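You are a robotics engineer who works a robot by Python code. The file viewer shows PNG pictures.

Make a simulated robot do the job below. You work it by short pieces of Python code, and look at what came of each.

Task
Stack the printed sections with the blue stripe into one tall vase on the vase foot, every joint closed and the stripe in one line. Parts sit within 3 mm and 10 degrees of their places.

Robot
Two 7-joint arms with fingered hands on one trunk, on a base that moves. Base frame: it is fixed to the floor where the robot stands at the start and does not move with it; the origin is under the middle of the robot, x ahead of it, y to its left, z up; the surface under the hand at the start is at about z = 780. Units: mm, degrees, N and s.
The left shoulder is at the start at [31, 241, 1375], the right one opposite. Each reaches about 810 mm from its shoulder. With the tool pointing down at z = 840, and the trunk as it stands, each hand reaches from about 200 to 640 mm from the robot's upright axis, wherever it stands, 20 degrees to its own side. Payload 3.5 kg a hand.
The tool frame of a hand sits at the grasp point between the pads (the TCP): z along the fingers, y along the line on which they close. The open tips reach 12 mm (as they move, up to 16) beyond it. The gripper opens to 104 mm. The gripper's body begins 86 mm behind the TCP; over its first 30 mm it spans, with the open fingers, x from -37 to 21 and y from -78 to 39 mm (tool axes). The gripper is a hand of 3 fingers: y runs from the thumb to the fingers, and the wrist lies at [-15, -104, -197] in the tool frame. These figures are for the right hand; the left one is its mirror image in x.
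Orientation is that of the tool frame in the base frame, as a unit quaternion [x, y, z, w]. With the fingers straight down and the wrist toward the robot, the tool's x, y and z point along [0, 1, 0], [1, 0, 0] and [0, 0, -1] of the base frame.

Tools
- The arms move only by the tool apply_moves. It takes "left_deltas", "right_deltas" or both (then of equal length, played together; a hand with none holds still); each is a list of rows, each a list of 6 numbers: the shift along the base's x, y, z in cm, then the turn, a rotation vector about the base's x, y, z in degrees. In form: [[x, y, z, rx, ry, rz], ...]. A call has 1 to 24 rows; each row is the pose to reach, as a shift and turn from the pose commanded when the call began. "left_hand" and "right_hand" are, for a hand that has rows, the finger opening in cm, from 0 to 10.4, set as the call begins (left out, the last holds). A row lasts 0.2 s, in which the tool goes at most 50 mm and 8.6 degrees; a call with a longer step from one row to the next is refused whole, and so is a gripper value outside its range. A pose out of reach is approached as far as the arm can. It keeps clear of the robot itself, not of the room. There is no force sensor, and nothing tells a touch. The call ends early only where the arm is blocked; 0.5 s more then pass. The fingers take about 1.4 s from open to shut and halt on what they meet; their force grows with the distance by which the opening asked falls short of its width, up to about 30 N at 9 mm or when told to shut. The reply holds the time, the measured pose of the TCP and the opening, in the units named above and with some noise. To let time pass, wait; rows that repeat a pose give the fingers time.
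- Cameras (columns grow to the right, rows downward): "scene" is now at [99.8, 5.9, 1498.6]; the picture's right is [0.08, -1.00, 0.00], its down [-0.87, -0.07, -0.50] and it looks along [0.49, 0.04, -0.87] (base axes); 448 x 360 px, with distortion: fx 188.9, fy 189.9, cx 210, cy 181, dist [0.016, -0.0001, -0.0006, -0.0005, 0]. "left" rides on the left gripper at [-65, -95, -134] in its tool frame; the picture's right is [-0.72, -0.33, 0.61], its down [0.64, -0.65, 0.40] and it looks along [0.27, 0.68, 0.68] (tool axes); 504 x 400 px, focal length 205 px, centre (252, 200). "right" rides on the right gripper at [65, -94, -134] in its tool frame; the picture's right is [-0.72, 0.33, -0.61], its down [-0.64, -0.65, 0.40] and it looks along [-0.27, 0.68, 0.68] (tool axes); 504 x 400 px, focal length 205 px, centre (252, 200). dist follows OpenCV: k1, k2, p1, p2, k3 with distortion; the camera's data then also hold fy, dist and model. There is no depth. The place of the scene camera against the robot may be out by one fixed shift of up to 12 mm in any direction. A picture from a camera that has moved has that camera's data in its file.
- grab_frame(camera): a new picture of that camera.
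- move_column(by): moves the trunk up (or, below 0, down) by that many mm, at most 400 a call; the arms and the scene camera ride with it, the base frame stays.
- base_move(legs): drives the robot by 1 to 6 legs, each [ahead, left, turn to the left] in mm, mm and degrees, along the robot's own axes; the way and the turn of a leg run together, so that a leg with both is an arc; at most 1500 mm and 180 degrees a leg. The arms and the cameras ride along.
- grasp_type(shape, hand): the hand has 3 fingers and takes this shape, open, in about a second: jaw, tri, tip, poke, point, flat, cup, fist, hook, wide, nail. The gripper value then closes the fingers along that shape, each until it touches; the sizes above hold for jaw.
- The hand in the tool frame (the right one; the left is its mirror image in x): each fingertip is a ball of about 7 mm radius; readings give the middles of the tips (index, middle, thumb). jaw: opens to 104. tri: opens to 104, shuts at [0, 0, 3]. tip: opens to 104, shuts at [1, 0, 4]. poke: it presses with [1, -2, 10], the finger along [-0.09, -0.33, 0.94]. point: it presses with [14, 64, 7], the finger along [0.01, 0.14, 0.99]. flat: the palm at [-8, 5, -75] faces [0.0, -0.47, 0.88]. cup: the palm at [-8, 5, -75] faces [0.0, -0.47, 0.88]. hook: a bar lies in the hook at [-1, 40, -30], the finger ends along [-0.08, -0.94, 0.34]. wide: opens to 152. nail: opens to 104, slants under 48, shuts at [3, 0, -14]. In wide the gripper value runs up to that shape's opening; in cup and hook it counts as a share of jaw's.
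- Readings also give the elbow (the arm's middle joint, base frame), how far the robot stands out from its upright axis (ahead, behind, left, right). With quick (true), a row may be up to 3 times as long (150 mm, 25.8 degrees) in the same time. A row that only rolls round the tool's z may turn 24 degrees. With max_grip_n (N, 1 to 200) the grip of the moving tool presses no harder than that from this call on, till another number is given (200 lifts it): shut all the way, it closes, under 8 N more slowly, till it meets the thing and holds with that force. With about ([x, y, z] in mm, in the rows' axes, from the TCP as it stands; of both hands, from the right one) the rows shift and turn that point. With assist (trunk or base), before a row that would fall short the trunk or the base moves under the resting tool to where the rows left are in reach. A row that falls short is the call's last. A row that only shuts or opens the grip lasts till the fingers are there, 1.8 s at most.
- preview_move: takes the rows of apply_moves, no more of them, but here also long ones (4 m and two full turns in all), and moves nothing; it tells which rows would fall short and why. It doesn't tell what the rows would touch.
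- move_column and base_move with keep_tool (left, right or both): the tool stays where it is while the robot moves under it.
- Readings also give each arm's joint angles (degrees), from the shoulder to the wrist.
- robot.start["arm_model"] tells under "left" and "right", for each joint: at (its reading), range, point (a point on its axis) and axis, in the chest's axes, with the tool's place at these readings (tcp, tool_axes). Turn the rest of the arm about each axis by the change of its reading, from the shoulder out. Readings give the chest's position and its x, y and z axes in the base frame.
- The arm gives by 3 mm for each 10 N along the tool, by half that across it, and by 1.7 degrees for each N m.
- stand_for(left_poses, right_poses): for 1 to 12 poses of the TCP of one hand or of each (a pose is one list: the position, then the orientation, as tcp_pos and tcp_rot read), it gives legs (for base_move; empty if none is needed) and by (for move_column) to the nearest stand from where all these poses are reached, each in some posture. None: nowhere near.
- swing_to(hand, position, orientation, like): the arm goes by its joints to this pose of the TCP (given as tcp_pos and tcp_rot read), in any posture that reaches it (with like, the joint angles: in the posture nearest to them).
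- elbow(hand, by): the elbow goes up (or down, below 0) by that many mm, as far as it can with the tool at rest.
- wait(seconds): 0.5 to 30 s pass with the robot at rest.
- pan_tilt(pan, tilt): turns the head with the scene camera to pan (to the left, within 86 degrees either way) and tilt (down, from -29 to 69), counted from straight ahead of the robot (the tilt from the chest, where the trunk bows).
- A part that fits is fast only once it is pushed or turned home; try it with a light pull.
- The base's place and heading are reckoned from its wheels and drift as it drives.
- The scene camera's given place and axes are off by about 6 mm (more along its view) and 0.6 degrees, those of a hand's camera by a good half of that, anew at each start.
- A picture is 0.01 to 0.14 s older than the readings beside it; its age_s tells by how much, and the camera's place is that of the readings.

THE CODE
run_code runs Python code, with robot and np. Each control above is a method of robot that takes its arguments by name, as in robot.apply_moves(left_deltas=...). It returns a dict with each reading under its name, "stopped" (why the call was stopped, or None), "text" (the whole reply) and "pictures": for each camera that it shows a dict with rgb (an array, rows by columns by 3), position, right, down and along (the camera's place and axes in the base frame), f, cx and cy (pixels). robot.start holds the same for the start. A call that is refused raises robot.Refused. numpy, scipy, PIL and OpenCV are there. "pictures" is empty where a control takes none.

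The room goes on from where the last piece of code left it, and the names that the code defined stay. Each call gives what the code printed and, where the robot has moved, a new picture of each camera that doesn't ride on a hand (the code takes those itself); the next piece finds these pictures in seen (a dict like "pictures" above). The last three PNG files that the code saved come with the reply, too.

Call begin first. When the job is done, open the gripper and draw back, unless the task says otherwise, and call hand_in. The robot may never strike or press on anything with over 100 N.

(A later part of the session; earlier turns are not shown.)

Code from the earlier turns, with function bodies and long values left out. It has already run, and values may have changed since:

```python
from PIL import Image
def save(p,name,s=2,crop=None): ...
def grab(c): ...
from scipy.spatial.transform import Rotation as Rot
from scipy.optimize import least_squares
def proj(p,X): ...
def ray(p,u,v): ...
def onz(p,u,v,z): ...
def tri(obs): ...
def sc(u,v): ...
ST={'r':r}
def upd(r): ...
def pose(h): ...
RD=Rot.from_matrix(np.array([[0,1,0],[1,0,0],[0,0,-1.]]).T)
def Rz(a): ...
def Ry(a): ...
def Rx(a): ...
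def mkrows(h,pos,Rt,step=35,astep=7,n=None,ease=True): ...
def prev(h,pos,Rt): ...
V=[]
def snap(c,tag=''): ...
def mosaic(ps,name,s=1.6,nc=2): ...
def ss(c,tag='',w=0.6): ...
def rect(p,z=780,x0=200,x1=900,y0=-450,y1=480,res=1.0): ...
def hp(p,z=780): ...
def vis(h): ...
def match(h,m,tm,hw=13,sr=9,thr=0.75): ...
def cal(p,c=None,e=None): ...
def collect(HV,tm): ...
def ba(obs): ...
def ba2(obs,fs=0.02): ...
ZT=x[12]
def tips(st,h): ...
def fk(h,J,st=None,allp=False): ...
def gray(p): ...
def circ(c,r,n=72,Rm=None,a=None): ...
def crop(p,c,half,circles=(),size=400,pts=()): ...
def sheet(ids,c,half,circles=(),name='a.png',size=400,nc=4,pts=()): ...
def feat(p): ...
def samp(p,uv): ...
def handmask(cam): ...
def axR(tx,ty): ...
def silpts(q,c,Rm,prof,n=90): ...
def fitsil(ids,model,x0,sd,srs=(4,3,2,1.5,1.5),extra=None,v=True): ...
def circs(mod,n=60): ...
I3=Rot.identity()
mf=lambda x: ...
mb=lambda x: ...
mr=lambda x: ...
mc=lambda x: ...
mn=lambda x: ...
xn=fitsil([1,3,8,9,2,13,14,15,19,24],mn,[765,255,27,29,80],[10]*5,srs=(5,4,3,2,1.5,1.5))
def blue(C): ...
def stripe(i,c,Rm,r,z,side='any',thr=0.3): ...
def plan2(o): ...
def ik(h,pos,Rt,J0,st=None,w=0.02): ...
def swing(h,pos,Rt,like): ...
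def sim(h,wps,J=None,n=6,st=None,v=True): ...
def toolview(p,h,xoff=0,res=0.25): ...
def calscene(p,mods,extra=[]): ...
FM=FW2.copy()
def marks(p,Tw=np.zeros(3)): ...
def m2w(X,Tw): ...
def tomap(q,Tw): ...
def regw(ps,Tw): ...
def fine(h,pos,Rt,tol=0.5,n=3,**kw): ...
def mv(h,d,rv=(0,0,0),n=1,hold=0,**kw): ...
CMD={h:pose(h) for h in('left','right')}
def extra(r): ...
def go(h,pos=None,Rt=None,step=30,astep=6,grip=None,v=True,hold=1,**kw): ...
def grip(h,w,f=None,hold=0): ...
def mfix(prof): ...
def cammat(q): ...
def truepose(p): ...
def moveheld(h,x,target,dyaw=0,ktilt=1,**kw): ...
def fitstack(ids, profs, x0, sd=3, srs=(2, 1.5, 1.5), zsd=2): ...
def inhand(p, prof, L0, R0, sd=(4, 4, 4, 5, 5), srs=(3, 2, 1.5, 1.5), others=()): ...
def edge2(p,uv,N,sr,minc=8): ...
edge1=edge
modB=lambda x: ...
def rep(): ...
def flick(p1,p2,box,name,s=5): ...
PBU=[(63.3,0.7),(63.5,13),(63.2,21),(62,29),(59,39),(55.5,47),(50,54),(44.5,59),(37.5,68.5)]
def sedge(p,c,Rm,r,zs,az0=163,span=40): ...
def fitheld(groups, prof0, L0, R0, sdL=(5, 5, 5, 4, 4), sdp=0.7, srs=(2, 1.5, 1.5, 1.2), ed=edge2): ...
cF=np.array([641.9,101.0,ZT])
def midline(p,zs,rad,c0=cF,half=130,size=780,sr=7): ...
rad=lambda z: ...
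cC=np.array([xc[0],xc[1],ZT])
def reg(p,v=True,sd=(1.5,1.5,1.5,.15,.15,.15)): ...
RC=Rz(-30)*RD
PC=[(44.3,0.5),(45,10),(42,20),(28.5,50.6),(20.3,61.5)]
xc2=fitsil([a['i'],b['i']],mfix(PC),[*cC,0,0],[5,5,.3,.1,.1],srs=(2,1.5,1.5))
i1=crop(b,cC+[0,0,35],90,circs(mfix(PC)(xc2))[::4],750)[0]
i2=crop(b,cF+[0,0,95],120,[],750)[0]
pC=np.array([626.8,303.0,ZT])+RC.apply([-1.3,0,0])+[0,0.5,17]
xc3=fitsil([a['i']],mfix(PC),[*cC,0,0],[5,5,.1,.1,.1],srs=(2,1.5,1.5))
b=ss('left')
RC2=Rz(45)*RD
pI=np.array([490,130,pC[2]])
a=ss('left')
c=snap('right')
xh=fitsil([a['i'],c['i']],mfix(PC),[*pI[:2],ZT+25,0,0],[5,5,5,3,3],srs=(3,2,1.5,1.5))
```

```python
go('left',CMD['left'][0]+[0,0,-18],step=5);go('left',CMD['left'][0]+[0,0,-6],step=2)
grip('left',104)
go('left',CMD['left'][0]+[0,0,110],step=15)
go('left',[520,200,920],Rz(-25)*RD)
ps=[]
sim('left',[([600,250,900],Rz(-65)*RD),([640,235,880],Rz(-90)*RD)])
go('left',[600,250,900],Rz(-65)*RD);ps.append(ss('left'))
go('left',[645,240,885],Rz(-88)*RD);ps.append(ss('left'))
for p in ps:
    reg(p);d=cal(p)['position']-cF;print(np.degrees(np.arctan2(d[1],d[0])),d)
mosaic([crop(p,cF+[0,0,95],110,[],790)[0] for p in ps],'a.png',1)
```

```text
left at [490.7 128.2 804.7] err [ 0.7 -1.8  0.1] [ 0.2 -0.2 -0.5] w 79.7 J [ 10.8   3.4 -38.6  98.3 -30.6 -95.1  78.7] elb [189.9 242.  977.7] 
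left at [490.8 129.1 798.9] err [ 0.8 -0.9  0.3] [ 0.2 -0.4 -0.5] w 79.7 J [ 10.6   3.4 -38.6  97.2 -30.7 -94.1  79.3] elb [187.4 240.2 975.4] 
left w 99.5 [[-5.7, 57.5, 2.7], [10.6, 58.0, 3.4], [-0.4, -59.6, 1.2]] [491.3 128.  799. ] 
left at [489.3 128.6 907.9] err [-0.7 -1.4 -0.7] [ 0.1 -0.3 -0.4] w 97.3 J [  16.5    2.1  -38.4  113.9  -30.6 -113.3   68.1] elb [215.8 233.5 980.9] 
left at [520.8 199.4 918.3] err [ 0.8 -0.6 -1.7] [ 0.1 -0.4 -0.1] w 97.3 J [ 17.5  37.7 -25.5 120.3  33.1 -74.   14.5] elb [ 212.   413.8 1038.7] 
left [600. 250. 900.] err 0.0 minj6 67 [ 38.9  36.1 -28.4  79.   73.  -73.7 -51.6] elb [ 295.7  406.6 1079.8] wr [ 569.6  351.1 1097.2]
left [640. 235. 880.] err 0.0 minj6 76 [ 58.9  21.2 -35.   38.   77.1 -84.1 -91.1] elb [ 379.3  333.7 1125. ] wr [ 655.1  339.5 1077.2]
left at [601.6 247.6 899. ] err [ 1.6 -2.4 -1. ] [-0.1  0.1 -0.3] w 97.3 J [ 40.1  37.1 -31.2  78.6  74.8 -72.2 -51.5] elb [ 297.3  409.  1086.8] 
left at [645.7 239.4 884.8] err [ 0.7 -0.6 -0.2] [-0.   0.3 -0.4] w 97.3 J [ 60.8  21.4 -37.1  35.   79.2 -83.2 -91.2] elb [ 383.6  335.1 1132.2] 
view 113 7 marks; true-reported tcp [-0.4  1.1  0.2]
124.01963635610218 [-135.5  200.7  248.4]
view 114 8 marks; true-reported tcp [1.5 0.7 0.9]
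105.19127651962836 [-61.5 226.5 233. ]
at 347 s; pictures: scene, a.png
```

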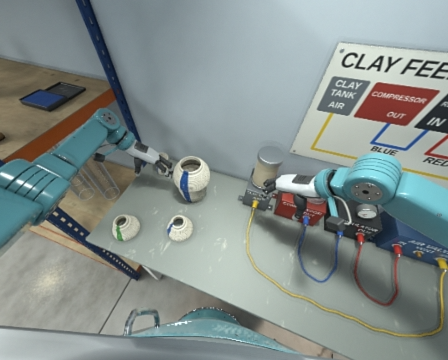

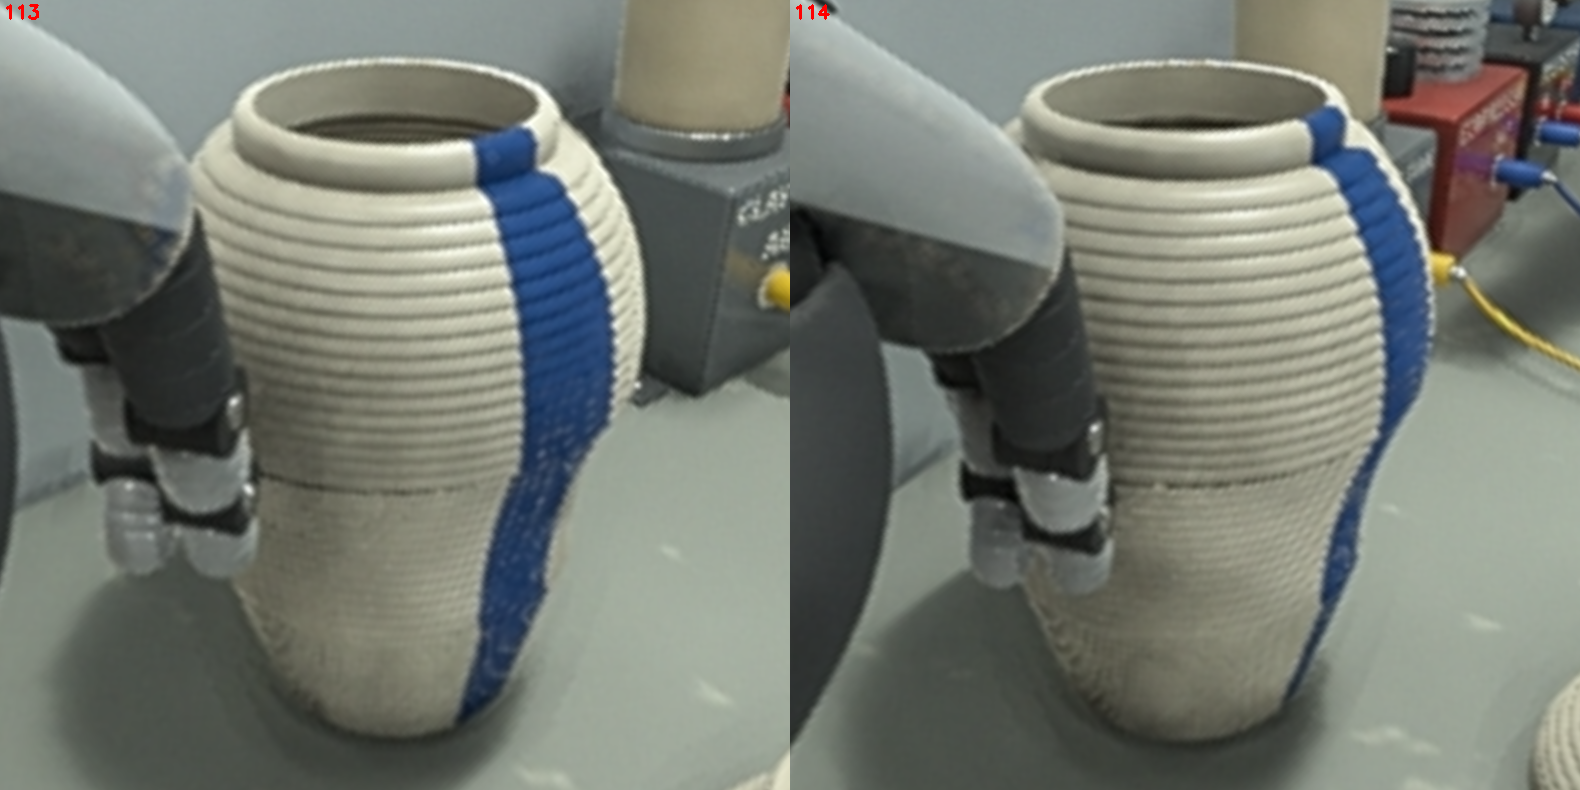

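```python
go('left',[600,250,910],Rz(-60)*RD)
RC3=Rz(-35)*RD
go('left',[500,170,920],RC3)
a=ss('left');reg(a);c=snap('right');reg(c)
xc4=fitsil([a['i'],c['i']],mfix(PC),[490.5,128,ZT+0.5,0,0],[5,5,.5,.1,.1],srs=(3,2,1.5,1.5))
print(sedge(a,xc4[:3],I3,[44,43,41,38],[8,16,23,30],az0=118))
# top opening of the wide section: inner edge of the spigot
def fitcircle(ids,x0,sd,pol,rng=None,srs=(2.5,1.5,1.2,1.2)):
    x=np.array(x0,float);x0=x.copy();a_=np.linspace(0,2*np.pi,90,endpoint=False)
    pts=lambda x,a_:axR(x[4],x[5]).apply(circ([0,0,0],x[3],a=a_))+x[:3]
    for sr in srs:
        O=[]
        for i in ids:
            q=cal(V[i]);U=proj(q,pts(x,a_));T=np.roll(U,-1,0)-np.roll(U,1,0);N=np.c_[T[:,1],-T[:,0]];N/=np.linalg.norm(N,axis=1,keepdims=True);N*=np.sign(np.sum(N*(U-U.mean(0)),1))[:,None]
            e,ok=edge1(V[i],U,N,sr,pol);d=q['position']-x[:3];cs=np.cos(a_-np.arctan2(d[1],d[0]))
            if rng:ok&=(cs>rng[0])&(cs<rng[1])
            O.append((q,a_[ok],e[ok],N[ok]))
        s_=least_squares(lambda x:np.concatenate([np.sum((proj(q,pts(x,aa))-e)*N,1)/.3 for q,aa,e,N in O if len(aa)]+[(x-x0)/sd]),x,loss='cauchy');x=s_.x
    with np.printoptions(precision=2):print(x,np.median(np.abs(s_.fun))*.3,[len(o[1]) for o in O])
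    return x
xt=fitcircle([101,102,103,104,105,113,114],[641.3,100.5,957.5,34,0,0],[3,3,3,3,3,3],1,(-0.1,2))
sheet([101,103,104,114],cF+[0,0,170],60,[axR(*xt[4:]).apply(circ([0,0,0],xt[3],36))+xt[:3]],name='a.png',size=400,nc=4)
sheet([a['i'],c['i']],xc4[:3]+[0,0,30],80,circs(mfix(PC)(xc4))[::4],name='b.png',size=500,nc=2);
```

```text
left at [600.  248.9 910.2] err [ 0.  -1.1  0.2] [-0.1 -0.  -0.2] w 97.3 J [ 38.6  38.3 -29.9  82.8  72.4 -70.9 -44.4] elb [ 290.9  415.5 1086.4] 
left at [502.2 167.2 920. ] err [ 2.2 -2.8  0. ] [-0.2 -0.4 -0.2] w 97.3 J [ 20.   39.6 -31.1 122.1  37.8 -71.8  10.4] elb [ 219.5  418.9 1044.5] 
view 115 7 marks; true-reported tcp [-0.3 -0.5  1.8]
view 116 8 marks; true-reported tcp [1.4 0.4 0.2]
[490.68 128.54 781.53  -0.     0.72] med px 0.20 [88, 83]
[106.0, 132.375, 'mid 119.2']
[642.25 100.32 957.87  33.35   0.24  -0.06] 0.19196897986869457 [14, 44, 43, 43, 43, 43, 44]
at 354 s; pictures: scene, a.png, b.png
```

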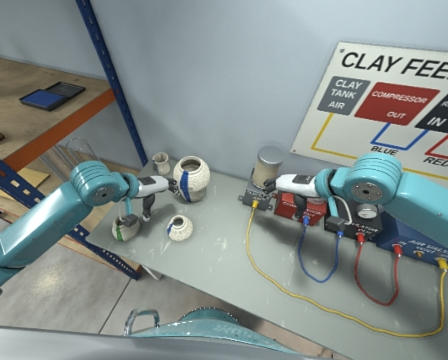

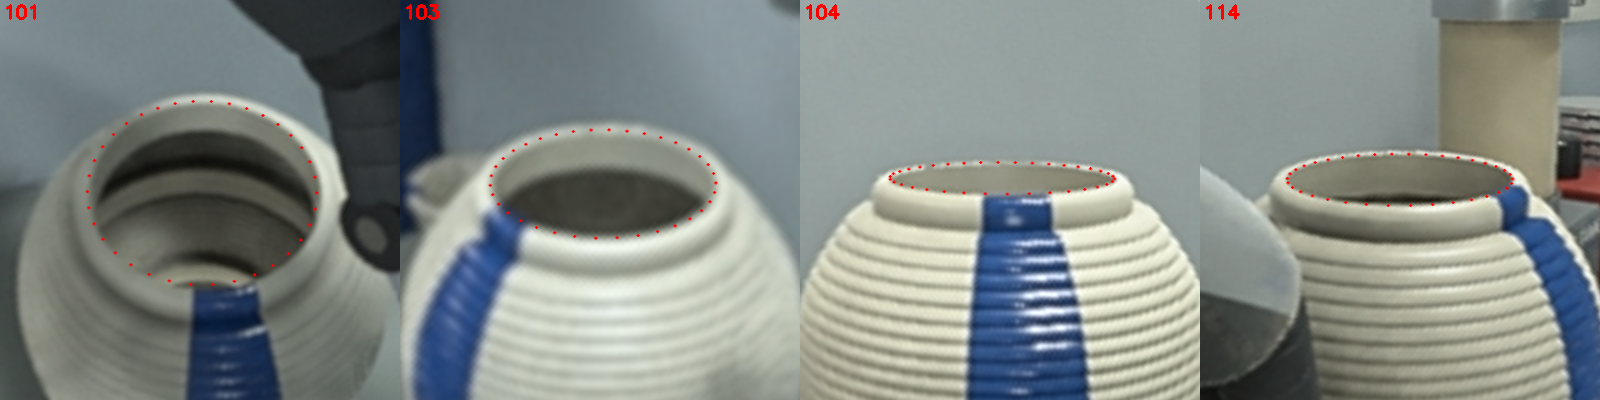

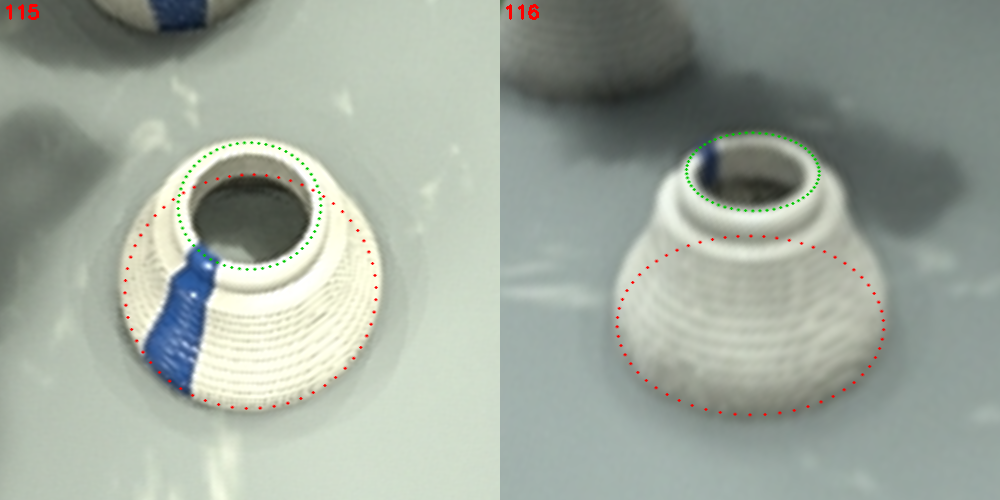

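```python
RC3=Rz(-40)*RD
cC=np.array([490.7,128.6,ZT])
pC=cC+RC3.apply([-1.3,0,0])+[-0.5,1.8,17]
go('left',pC+[0,0,70],RC3,grip=104,step=15)
go('left',pC+[0,0,18],RC3,step=8);go('left',pC,RC3,step=4)
a=ss('left');reg(a);c=snap('right');c['e']=V[116]['e']
xc3=fitsil([a['i'],c['i']],mfix(PC),[*cC,0,0],[5,5,.1,.1,.1],srs=(2,1.5,1.5))
t,Rr=truepose(a);off=Rr.inv().apply(xc3[:3]-t);print(off)
if np.linalg.norm(off[:2])<4:
    grip('left',0,12,hold=3);upd(robot.wait(seconds=0.6));rep()
    if 75<ST['r']['left_gripper_width']<92:go('left',pC+[0,0,15],RC3,step=3)
b=ss('left');rep()
mosaic([crop(a,cC+[0,0,35],90,circs(mfix(PC)(xc4))[::4],600)[0],crop(b,cC+[0,0,50],90,circs(mfix(PC)(xc4+[0,0,15,0,0]))[::4],600)[0]],'a.png',1)
```

```text
left at [489.7 126.6 866. ] err [ 0.3 -2.8 -1.6] [-0.1 -0.  -0.2] w 97.3 J [ 18.1  33.8 -38.  115.8  32.  -65.7   6.3] elb [ 214.9  392.8 1026.8] 
left at [489.  128.4 815.1] err [-0.4 -1.  -0.5] [-0.1 -0.  -0.4] w 97.3 J [ 15.4  32.3 -39.8 107.6  30.  -56.8   3. ] elb [ 203.9  385.2 1018.5] 
left at [490.  128.2 797.5] err [ 0.6 -1.2 -0.1] [-0.1 -0.  -0.4] w 97.3 J [ 14.9  31.5 -40.4 104.1  29.6 -53.7   1.7] elb [ 201.5  381.9 1014.2] 
view 117 3 marks; true-reported tcp [-1.6  0.1  1. ]
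[490.38 129.14 782.64  -0.04   0.  ] med px 0.46 [30, 61]
[ 2.   0.9 16. ]
left w 80.7 [[-6.5, 46.4, 4.0], [11.5, 47.2, 4.4], [0.4, -48.8, 3.1]] [490.9 128.  797.3] 
L [490.9 128.1 797.2] 80.6 [[-6.5, 46.4, 4.0], [11.5, 47.2, 4.4], [0.4, -48.8, 3.1]] | R [ 500.9 -171.3  959.3] 81.1 [[5.9, 47.0, 3.7], [-11.3, 46.5, 3.4], [0.3, -46.4, 3.0]]
left at [490.9 127.5 812.1] err [ 1.5 -1.9 -0.5] [-0.1 -0.  -0.2] w 80.5 J [ 15.5  32.1 -39.9 106.7  30.  -56.3   2.7] elb [ 205.4  381.8 1017.8] 
L [490.9 127.5 812.1] 80.5 [[-6.5, 46.4, 4.0], [11.5, 47.2, 4.4], [0.4, -48.8, 3.1]] | R [ 501.1 -171.3  959.2] 81.1 [[5.9, 47.0, 3.7], [-11.3, 46.5, 3.4], [0.3, -46.4, 3.0]]
at 368 s; pictures: scene, a.png
```

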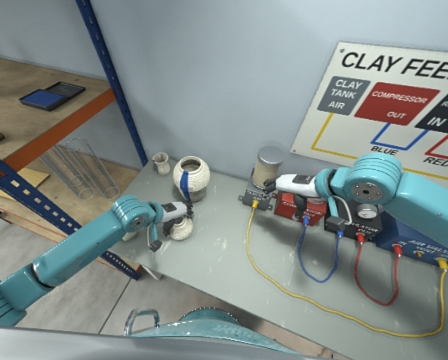

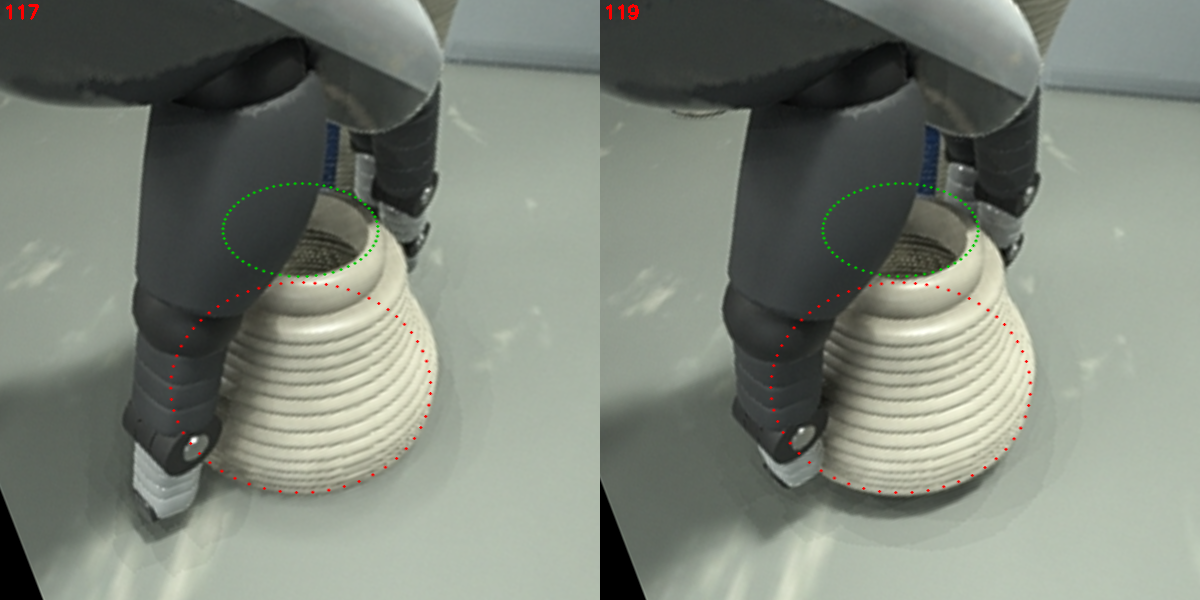

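```python
RP=Rz(4.2)*RD
sim('left',[([510,135,1000],RC3),([642,102,995],RP),([642,102,965],RP)])
go('left',[505,135,1005],Rz(-30)*RD,step=20)
go('left',[641,103,995],RP,step=15,astep=4)
go('right',[550,-70,940],Rz(55)*Ry(-15)*RD)
a=ss('left');c=snap('right');reg(a);reg(c);rep()
t,Rr=truepose(a)
xh=fitsil([a['i'],c['i']],mfix(PC),[t[0],t[1]+1,t[2]-17,0,0],[4,4,4,2,2],srs=(3,2,1.5,1.5))
cB2=np.array([642.2,100.4,889.2])
sheet([a['i'],c['i']],cF+[0,0,200],90,circs(mfix(PC)(xh))[::4]+circs((cB2,I3,PBU))[-1:],name='a.png',size=750,nc=2);
```

```text
left [ 510.  135. 1000.] err 0.0 minj6 61 [ 33.8  34.5 -32.2 125.6  44.9 -86.7  12.5] elb [ 280.6  399.4 1060.8] wr [ 439.7  213.7 1197.2]
left [642. 102. 995.] err 0.0 minj6 89 [ 47.8  11.6 -39.5  95.7  11.1 -94.8  43.1] elb [ 354.6  283.9 1070.8] wr [ 536.7  109.4 1192.2]
left [642. 102. 965.] err 0.0 minj6 90 [ 45.1  12.  -40.6  93.8   9.6 -90.4  43.9] elb [ 344.4  285.6 1060.5] wr [ 536.7  109.4 1162.2]
left at [ 504.8  133.5 1004.9] err [-0.2 -1.5 -0.1] [-0.3 -0.2 -0.4] w 80.5 J [ 31.8  31.3 -31.1 129.3  36.7 -92.4  21.2] elb [ 275.8  384.8 1045.3] 
left at [641.1 102.3 993.5] err [ 0.1 -0.7 -1.5] [-0.1  0.1 -0.2] w 80.7 J [ 48.3  12.6 -40.6  95.5  12.2 -94.1  43.8] elb [ 355.   285.  1075.3] 
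right at [548.6 -71.4 937.4] err [-1.4 -1.4 -2.6] [-0.   0.4 -0.3] w 81.1 J [ 43.   40.6 -57.5 108.6  53.4 -43.9   0.3] elb [ 296.2 -417.7 1091.5] 
view 120 3 marks; true-reported tcp [ 1.7  0.3 -0.6]
view 121 11 marks; true-reported tcp [ 1.3 -0.2 -0.1]
L [641.  101.9 993.8] 80.7 [[-6.5, 46.4, 4.0], [12.0, 46.5, 3.6], [0.0, -49.2, 3.0]] | R [548.5 -71.7 937.5] 81.1 [[5.9, 47.0, 3.7], [-11.3, 46.5, 3.4], [0.3, -46.4, 3.0]]
[642.36 102.24 976.85  -1.2    0.54] med px 0.15 [30, 72]
at 376 s; pictures: scene, a.png
```

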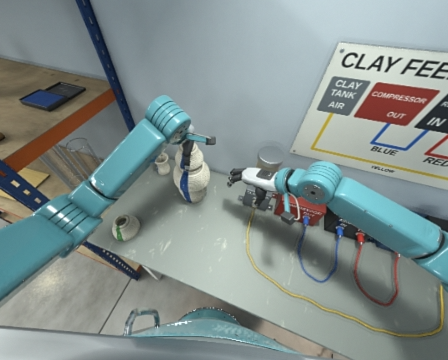

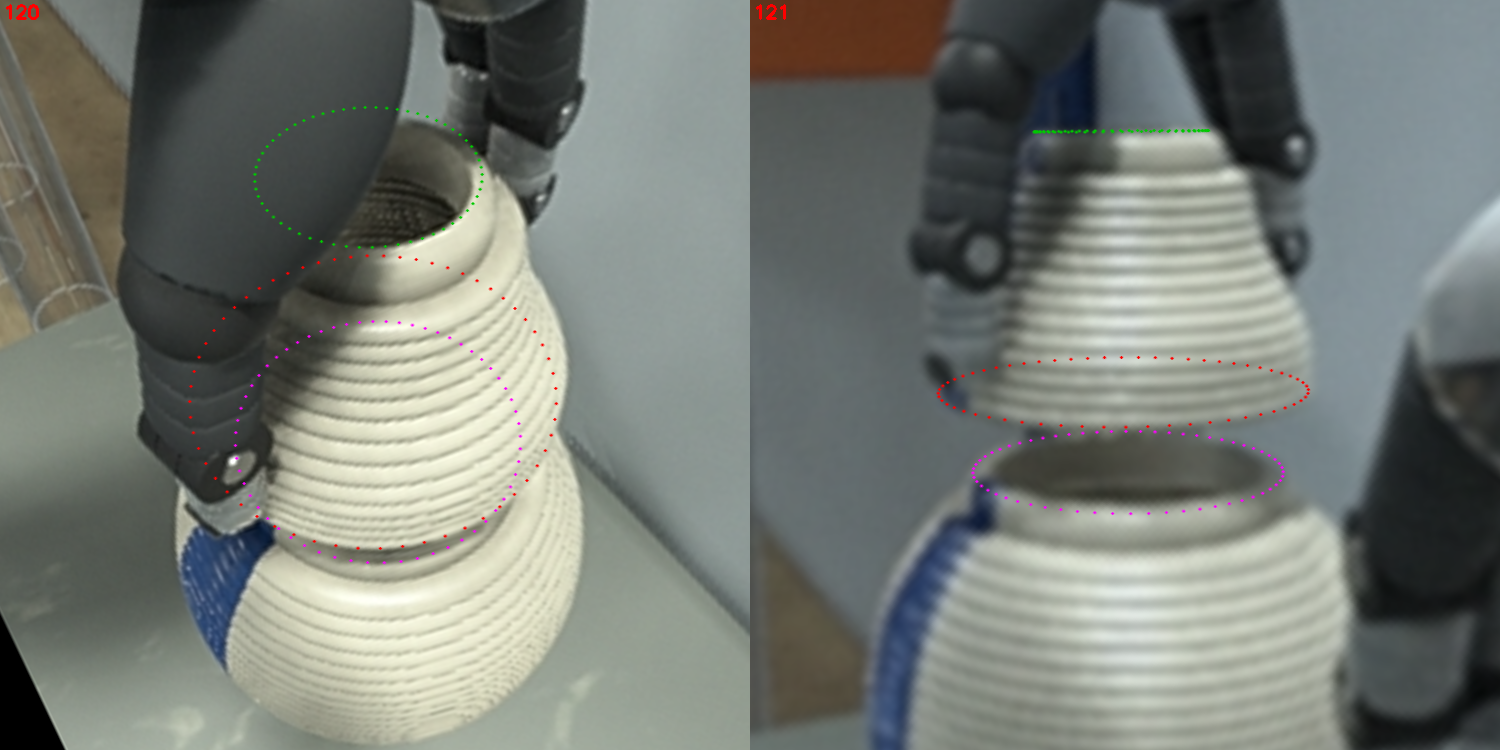

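```python
moveheld('left',xh,[642.1,100.7,961],ktilt=0.6,step=4)
a=ss('left');c=snap('right');s=snap('scene');reg(a);reg(c);reg(s)
xh=fitsil([a['i'],c['i']],mfix(PC),[642.1,100.7,961,0,0],[4,4,4,1,1],srs=(2,1.5,1.5))
sheet([a['i'],c['i'],s['i']],cF+[0,0,190],80,circs(mfix(PC)(xh))[::4],name='a.png',size=600,nc=3);
```

```text
left at [640.9 100.9 978.8] err [ 0.3 -0.3 -0.3] [-0.1 -0.2 -0.6] w 80.7 J [ 46.8  12.5 -41.6  94.8  10.5 -91.9  44.3] elb [ 351.4  286.4 1071.2] 
view 122 3 marks; true-reported tcp [ 0.6 -0.1 -0.5]
view 123 10 marks; true-reported tcp [ 1.2 -0.2 -0. ]
[642.23 100.12 961.15   0.39  -0.05] med px 0.12 [29, 67]
at 378 s; pictures: scene, a.png
```

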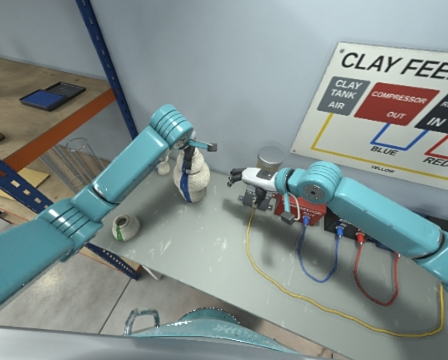

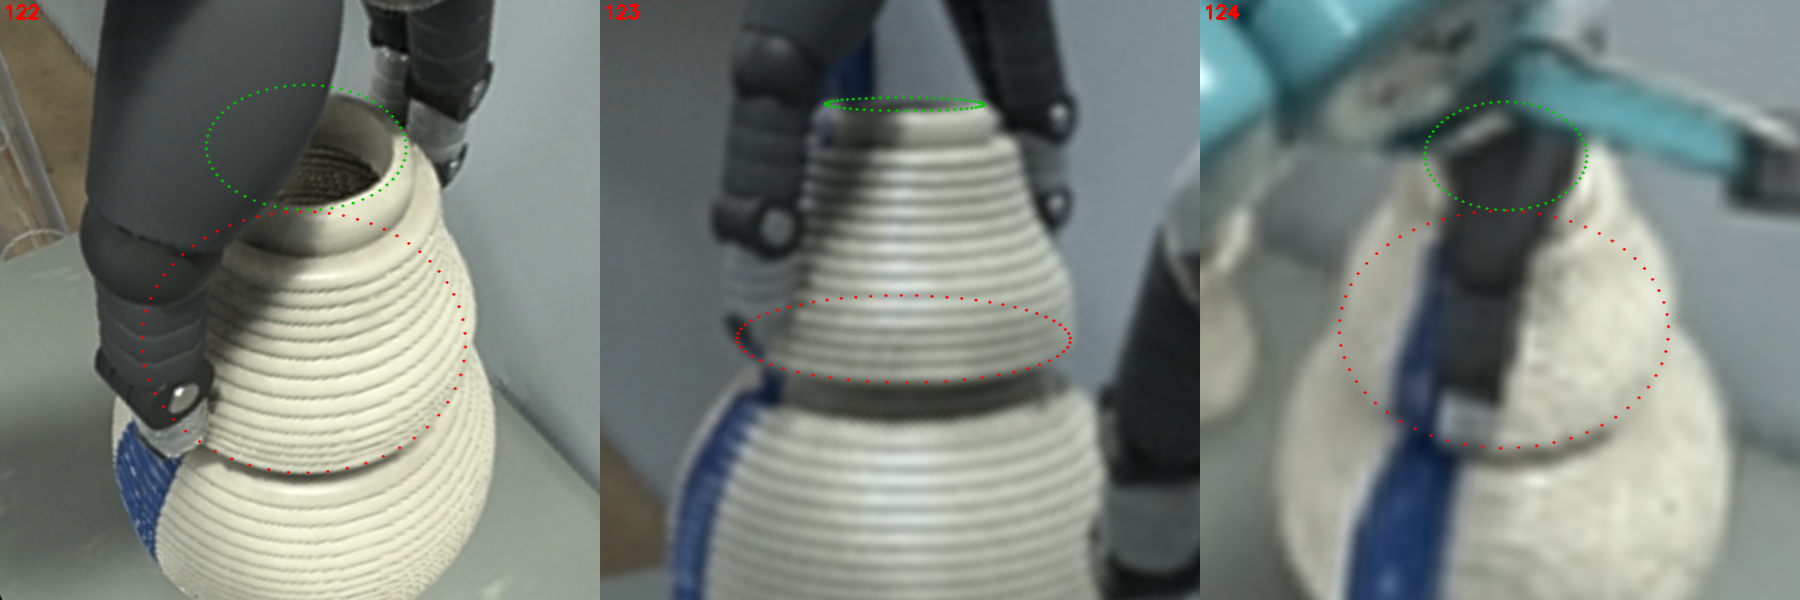

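```python
go('left',CMD['left'][0]+[0,0.4,-9],step=2)
go('left',CMD['left'][0]+[0,0,-3],step=1)
a=ss('left');c=snap('right');reg(a);reg(c);rep()
xh=fitsil([a['i'],c['i']],mfix(PC),[642.1,100.7,949,0,0],[4,4,4,1,1],srs=(2,1.5,1.5))
sheet([a['i'],c['i']],cF+[0,0,185],80,circs(mfix(PC)(xh))[4:],name='a.png',size=750,nc=2);
```

```text
left at [641.3  99.  969.4] err [ 0.7 -2.6 -0.7] [-0.1 -0.2 -0.6] w 80.7 J [ 46.   12.6 -41.8  93.9  10.1 -90.4  44.4] elb [ 348.6  286.9 1064.5] 
left at [641.3 100.9 966.7] err [ 0.7 -0.7 -0.4] [-0.1 -0.2 -0.6] w 80.7 J [ 45.8  12.6 -41.9  93.9   9.9 -90.1  44.5] elb [ 346.9  286.6 1064.7] 
view 125 3 marks; true-reported tcp [ 1.  -0.8 -0.6]
view 126 10 marks; true-reported tcp [ 1.4 -0.2 -0.1]
L [641.4 100.7 966.9] 80.7 [[-6.5, 46.4, 4.0], [12.0, 46.5, 3.6], [1.3, -49.0, 2.7]] | R [548.5 -71.8 937.5] 81.1 [[5.9, 47.0, 3.7], [-11.3, 46.5, 3.4], [0.3, -46.4, 3.0]]
[644.91 103.07 949.69   7.32  -3.21] med px 0.24 [24, 46]
at 381 s; pictures: scene, a.png
```

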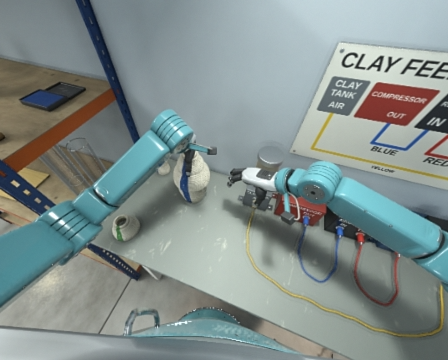

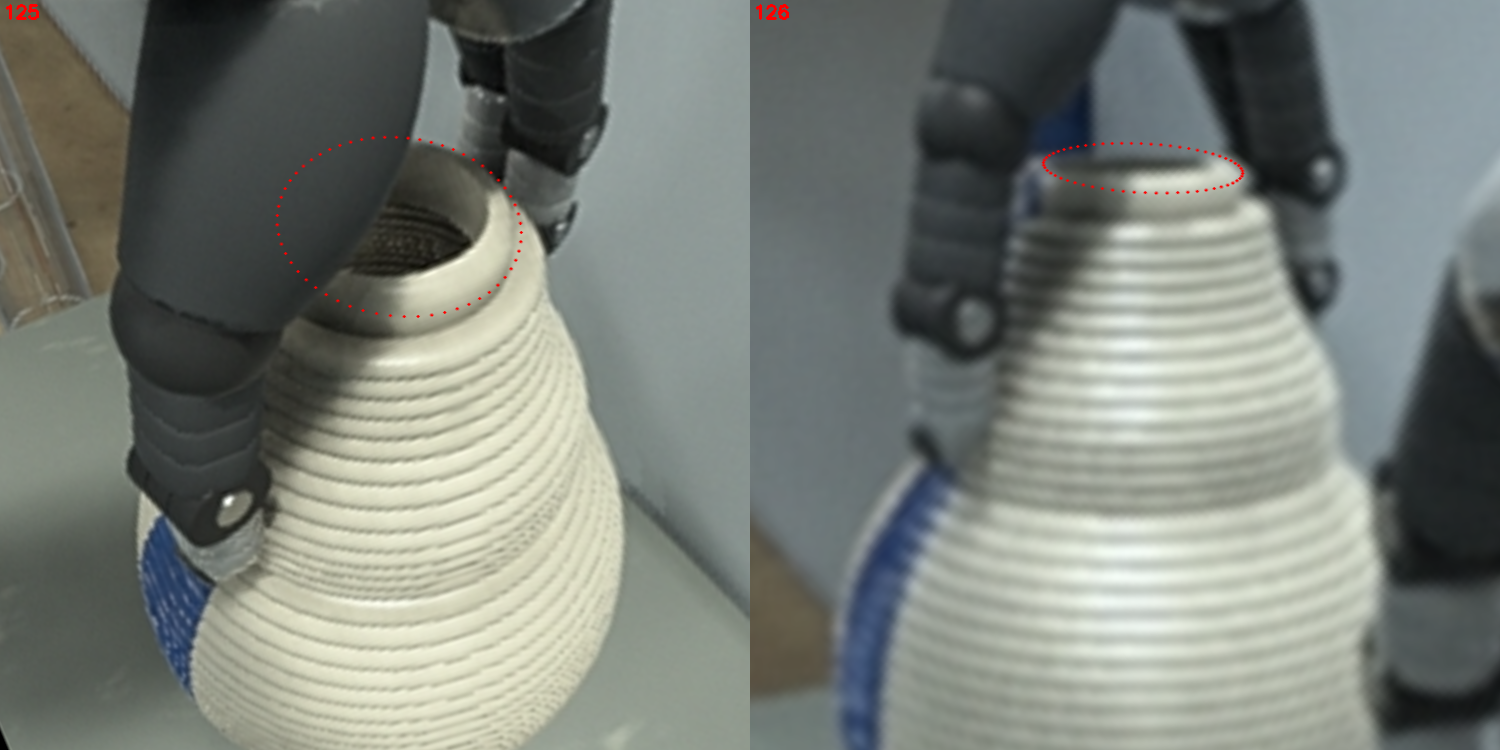

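```python
go('left',CMD['left'][0]+[0,0,-0.8],step=1)
grip('left',0,5,hold=2);grip('left',90);grip('left',104)
go('left',CMD['left'][0]+[0,0,70],step=10)
a=ss('left');c=snap('right');reg(a);reg(c)
go('left',[560,215,1030],Rz(-25)*RD,step=20)
go('left',[545,230,970],Rz(-28)*Ry(-8)*RD,step=20)
b=ss('left');reg(b)
xt2=fitcircle([a['i'],b['i'],c['i']],[642,100.5,1010.5,17,0,0],[3,3,3,3,.5,.5],1,(-0.1,2))
for p in(b,):print('C',sedge(p,np.array([*xt2[:2],948.6]),I3,[44.5,44,41,38],[8,16,23,30]),'B',sedge(p,cB2,I3,[63,63,62],[10,20,29]))
sheet([a['i'],b['i'],c['i']],cF+[0,0,170],100,[circ(xt2[:3],xt2[3],30)],name='a.png',size=600,nc=3);
```

```text
left at [641.5 100.6 966.3] err [ 0.9 -1.  -0. ] [-0.2 -0.3 -0.6] w 80.7 J [ 45.8  12.6 -41.9  93.8   9.9 -90.   44.5] elb [ 344.5  287.4 1061.8] 
left w 80.4 [[-6.5, 46.4, 4.0], [11.3, 46.3, 3.9], [-0.2, -49.9, 3.1]] [641.5 100.8 966.2] 
left w 88.7 [[-6.7, 51.5, 4.0], [11.5, 50.8, 3.8], [-0.3, -54.1, 3.2]] [641.6 100.3 966.2] 
left w 102.4 [[-5.3, 59.3, 3.4], [10.3, 59.1, 3.9], [-0.5, -58.1, 1.7]] [641.6 100.4 966.3] 
left at [ 641.2   98.8 1037. ] err [ 0.6 -2.8  0.7] [-0.1 -0.2 -0.6] w 102.4 J [ 54.4  13.5 -42.5  97.4  16.4 -99.1  45.8] elb [ 375.9  291.8 1099.9] 
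view 127 4 marks; true-reported tcp [ 2.6 -0.6 -0.9]
view 128 12 marks; true-reported tcp [ 1.2 -0.3  0.1]
left at [ 559.2  213.2 1027.3] err [-0.8 -1.8 -2.7] [-0.1 -0.2 -0.1] w 102.4 J [ 37.7  41.2 -26.1 119.   47.3 -86.1  17.5] elb [ 284.8  429.3 1092.5] 
left at [543.9 227.9 969. ] err [-1.1 -2.1 -1. ] [ 0.   0.1 -0.2] w 102.4 J [ 19.2  47.1 -21.2 121.6  44.3 -65.   11.2] elb [ 210.9  454.9 1076.9] 
view 129 8 marks; true-reported tcp [ 0.1 -0.2 -0.5]
[ 642.88  100.2  1009.95   17.55   -1.49    0.5 ] 0.14445687295599763 [43, 43, 35]
C [149.0, 175.75, 'mid 162.4'] B [149.75, 177.25, 'mid 163.5']
at 391 s; pictures: scene, a.png
```

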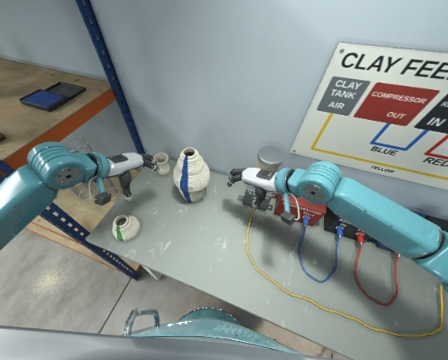

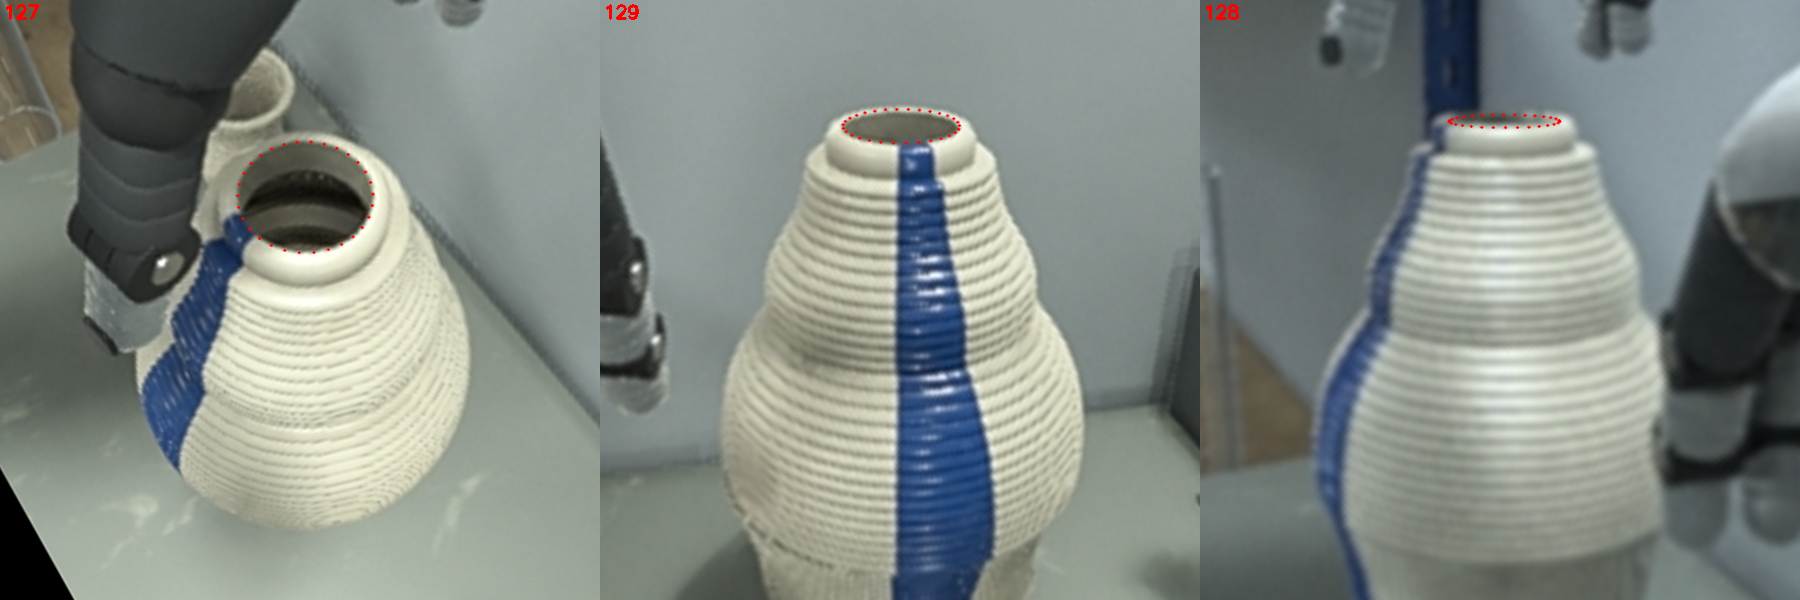

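```python
grip('left',76,200)
go('left',[520,170,960],Rz(-10)*RD)
go('right',[550,-90,940],Rz(70)*Ry(-15)*RD)
c=ss('right');reg(c);b=snap('left');reg(b)
d=Rot.from_quat(c['st']['left_tcp_rot']).inv().apply(cal(c)['position']-c['st']['left_tcp_pos']);print('camera in left tool',d)
Image.fromarray(toolview(c,'left',0)).save('a.png')
cN=np.array([xn[0],xn[1],ZT])
sheet([b['i'],106,107,129],cN+[0,0,40],60,circs(mn(xn)),name='b.png',size=400,nc=4);
```

```text
left w 73.6 [[-6.4, 42.8, 4.0], [10.9, 44.6, 3.8], [-0.4, -42.6, 3.1]] [544.  227.8 969.2] 
left at [520.7 168.8 959.5] err [ 0.7 -1.2 -0.5] [-0.2 -0.1 -0.4] w 78.3 J [ 24.6  31.7 -31.4 126.6  21.2 -90.3  34.4] elb [ 245.2  383.9 1034.3] 
right at [548.4 -92.3 940.1] err [-1.6 -2.3  0.1] [-0.3  0.1 -0.1] w 81.1 J [ 48.6  43.4 -60.1 100.4  83.3 -44.  -32.6] elb [ 308.  -428.4 1114.8] 
view 130 12 marks; true-reported tcp [0.8 0.6 0.7]
view 131 9 marks; true-reported tcp [1.  0.7 0.5]
camera in left tool [-373.3  -12.1  -85.3]
at 395 s; pictures: scene, a.png, b.png
```

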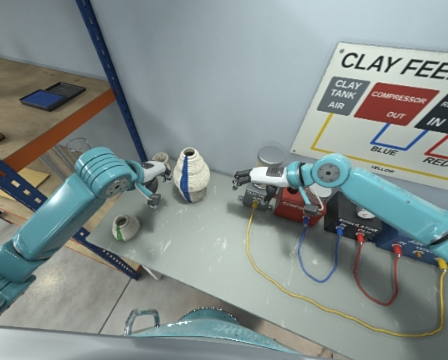

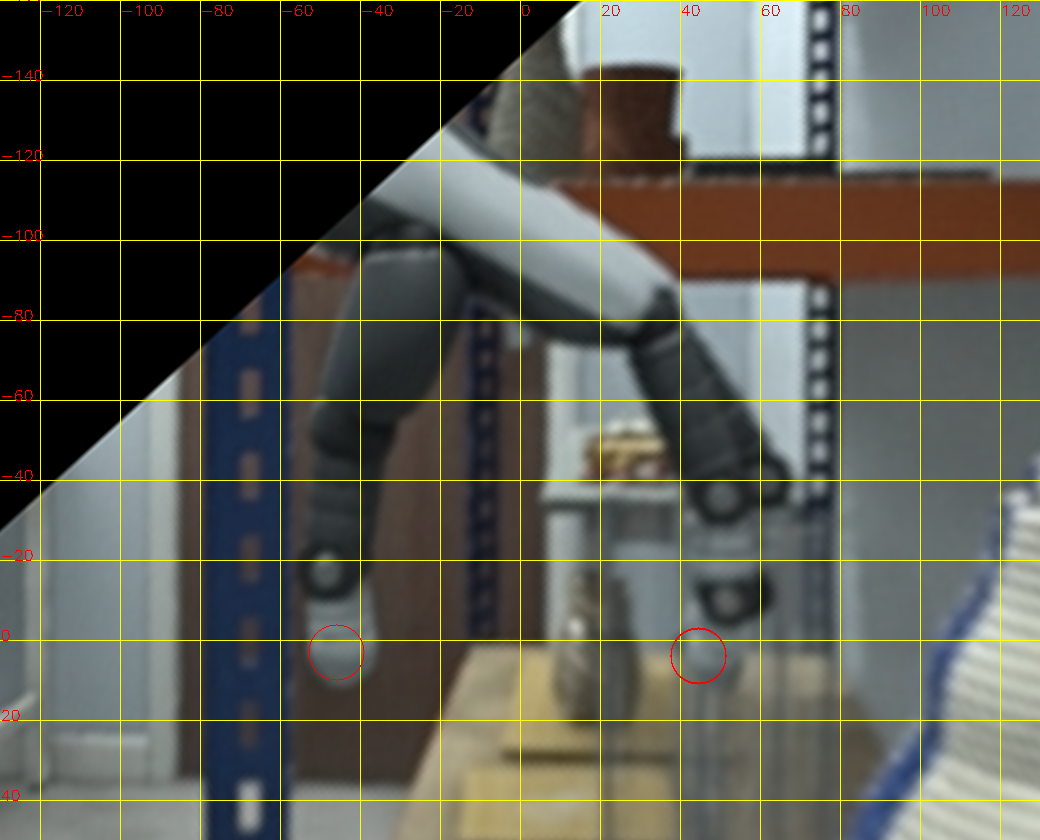

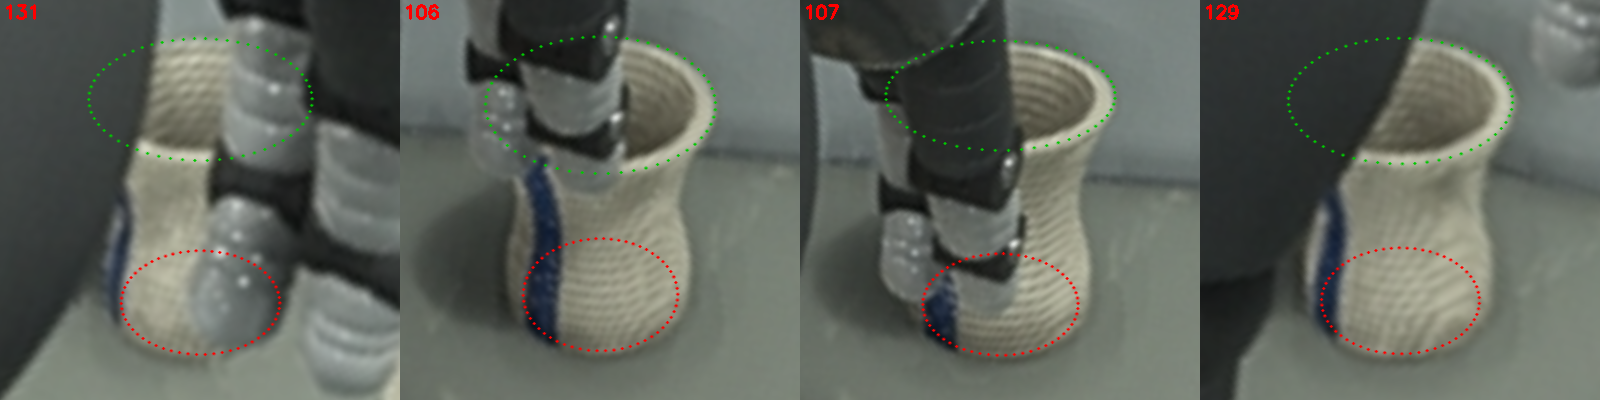

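```python
go('right',[530,-110,1010],Rz(55)*Ry(-10)*RD)
go('left',[560,250,1000],Rz(-15)*RD)
r=upd(robot.move_column(by=-70));print(r['chest position'],r['trunk travel left (down, up)'],extra(r))
upd(robot.wait(seconds=0.5));CMD={h:pose(h) for h in('left','right')};print(CMD['left'][0],CMD['right'][0])
RN=Rz(-25)*Ry(-7)*RD
sim('left',[([680,290,930],RN),([756,251,910],RN),([756,251,847],RN)])
go('left',[640,320,930],Rz(-10)*RD);a=ss('left');reg(a)
go('left',[690,290,930],RN);b=ss('left');reg(b)
PN=[(27.8,0.5),(28.8,12),(31.8,77)]
mn2=lambda x:(np.array([x[0],x[1],ZT]),I3,[(x[2],0.5),(x[3],12),(x[4],x[5])])
xn2=fitsil([3,8,9,19,30,37,14,15,47,a['i'],b['i']],mn2,[758.5,250.2,27.5,28.8,31.8,77.3],[3,3,1,1,1,1],srs=(2,1.5,1.5))
cN=np.array([*xn2[:2],ZT])
for i in (106,a['i'],b['i'],21):print(sedge(V[i],cN,I3,[28,28.5,28.5,27],[5,10,15,22],az0=130))
sheet([a['i'],b['i']],cN+[0,0,40],110,circs(mn2(xn2))+[np.array([[817.9,186,ZT]])+np.outer(np.linspace(-50,200,30),[.262,.965,0])],name='b.png',size=750,nc=2);
```

```text
right at [ 529.2 -112.3 1008.4] err [-0.8 -2.3 -1.6] [-0.  -0.1 -0.2] w 81.1 J [ 52.4  50.1 -57.  119.4  62.7 -53.9   5.3] elb [ 297.6 -456.9 1144.1] 
left at [560.  249.2 999.4] err [ 0.  -0.8 -0.6] [-0.4 -0.  -0.1] w 78.3 J [ 29.4  41.4 -20.2 119.   40.6 -85.   20.9] elb [ 254.9  433.  1073.2] 
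[129.8, 1.5, 1206.6] [-300.0, 454.0] []
[560.9 248.7 930.6] [ 529.3 -111.7  939.7]
left [680. 290. 930.] err 0.0 minj6 68 [ 43.9  39.6 -22.2  91.2  53.2 -68.   -5.7] elb [ 312.8  425.  1027. ] wr [ 570.6  357.7 1113. ]
left [756. 251. 910.] err 0.0 minj6 62 [ 56.7  26.4 -28.4  66.8  49.  -61.9 -13.1] elb [ 374.8  362.8 1042.5] wr [ 646.6  318.7 1093. ]
left [756. 251. 847.] err 0.0 minj6 53 [ 53.3  23.9 -28.9  59.1  49.6 -53.3 -18.8] elb [ 368.5  350.3 1025.7] wr [ 646.6  318.7 1030. ]
left at [641.4 320.  931.1] err [1.4 0.  1.1] [ 0.4 -0.3 -0.1] w 78.3 J [ 40.   43.8 -20.6 101.   44.5 -78.3  13.6] elb [ 295.4  441.4 1028.2] 
view 132 3 marks; true-reported tcp [-1.6 -0.3  1.4]
left at [688.6 290.9 931.3] err [-1.4  0.9  1.3] [ 0.3 -0.4 -0. ] w 78.3 J [ 45.3  39.  -22.8  89.3  53.  -67.7  -6.8] elb [ 321.4  421.1 1030.7] 
view 133 2 marks; true-reported tcp [-1.3  0.7  0.4]
[758.47 250.26  25.56  28.82  31.82  77.12] med px 0.20 [81, 90, 89, 88, 70, 85, 85, 85, 86, 85, 88]
[116.625, 142.75, 'mid 129.7']
[110.625, 143.125, 'mid 126.9']
[117.25, 144.25, 'mid 130.8']
[117.5, 143.5, 'mid 130.5']
at 404 s; pictures: scene, b.png
```

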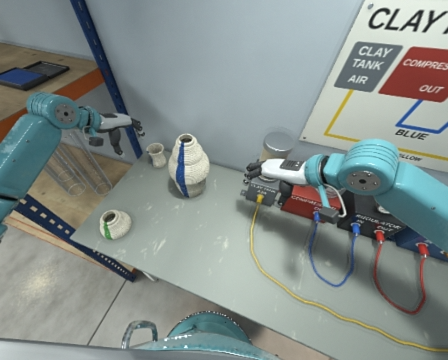

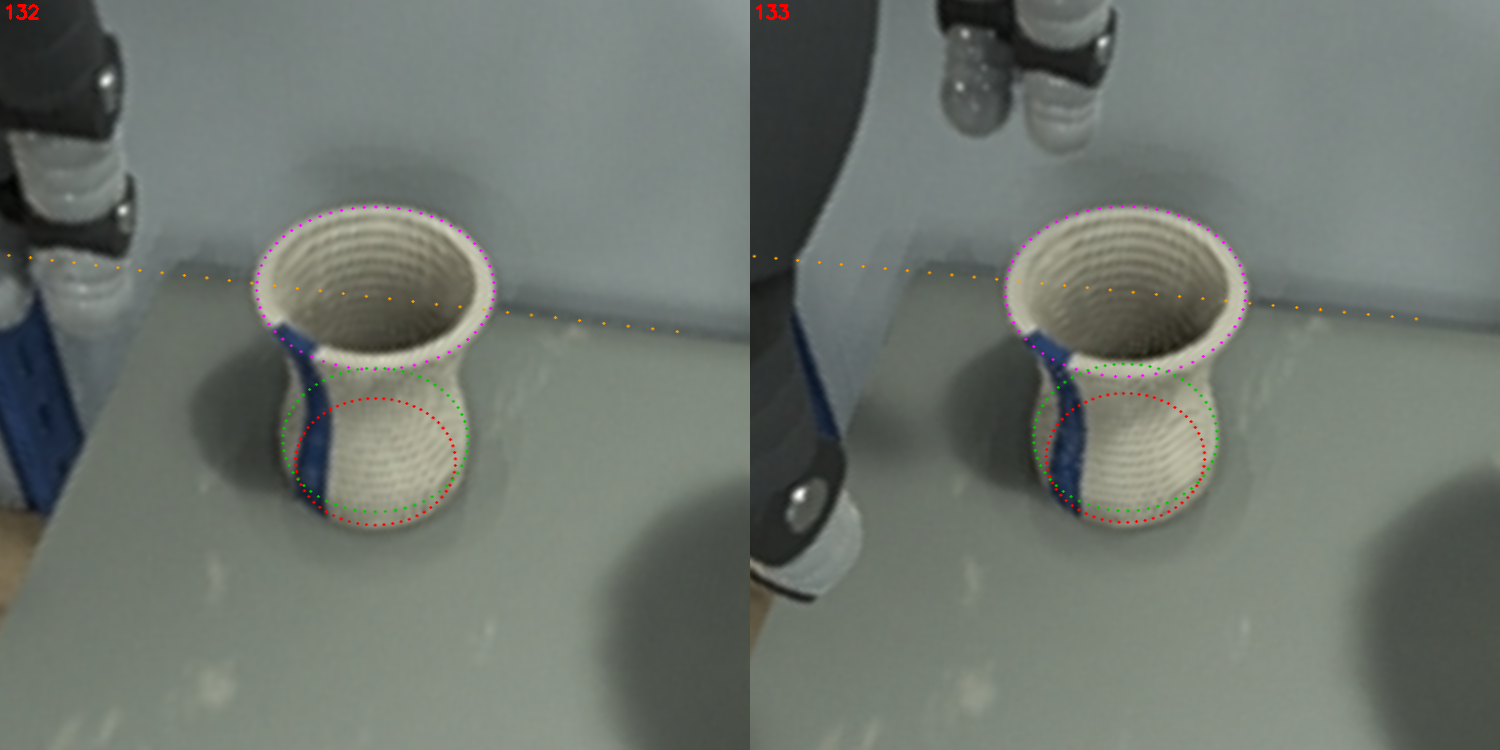

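```python
PN=[(26.5,1),(28.8,12),(31.8,77.1)]
lip=cN+[0,0,77.1]
pN=lip-RN.apply([1.3,1.0,-6])+[1.0,-0.5,-0.8]
print(pN)
go('left',pN+[-3,1,50],RN,step=15)
go('left',pN+[0,0,25],RN,step=8)
a=ss('left');reg(a)
x_=fitsil([a['i']],mfix(PN),[*cN,0,0],[5,5,.1,.1,.1],srs=(2,1.5,1.5))
t,Rr=truepose(a);print('lip in tool',Rr.inv().apply(x_[:3]+[0,0,77.1]-t),'want',np.array([1.3,1,-6])+RN.inv().apply([0,0,-25]),ST['r']['left_fingertips'])
sheet([a['i']],cN+[0,0,70],100,circs(mfix(PN)(x_)),name='b.png',size=750,nc=1);
```

```text
[758.7 248.7 850.8]
left at [754.8 247.5 899.4] err [-0.9 -2.2 -1.4] [ 0.2 -0.  -0. ] w 78.3 J [ 55.5  26.2 -28.6  67.   48.3 -60.6 -13.1] elb [ 374.3  361.1 1034.8] 
left at [759.1 248.3 875.5] err [ 0.4 -0.4 -0.3] [ 0.2 -0.  -0. ] w 78.3 J [ 54.7  24.9 -28.8  62.8  48.6 -57.  -15.9] elb [ 373.1  355.1 1032.9] 
view 134 1 marks; true-reported tcp [-0.5 -0.4 -0.2]
[756.32 250.13 782.42  -0.05   0.01] med px 0.12 [65]
lip in tool [ 1.  -4.7 15.4] want [ 1.3 -2.  18.8] [[-5.8, 44.5, 4.0], [10.9, 44.6, 3.8], [0.2, -45.9, 3.0]]
at 408 s; pictures: scene, b.png
```

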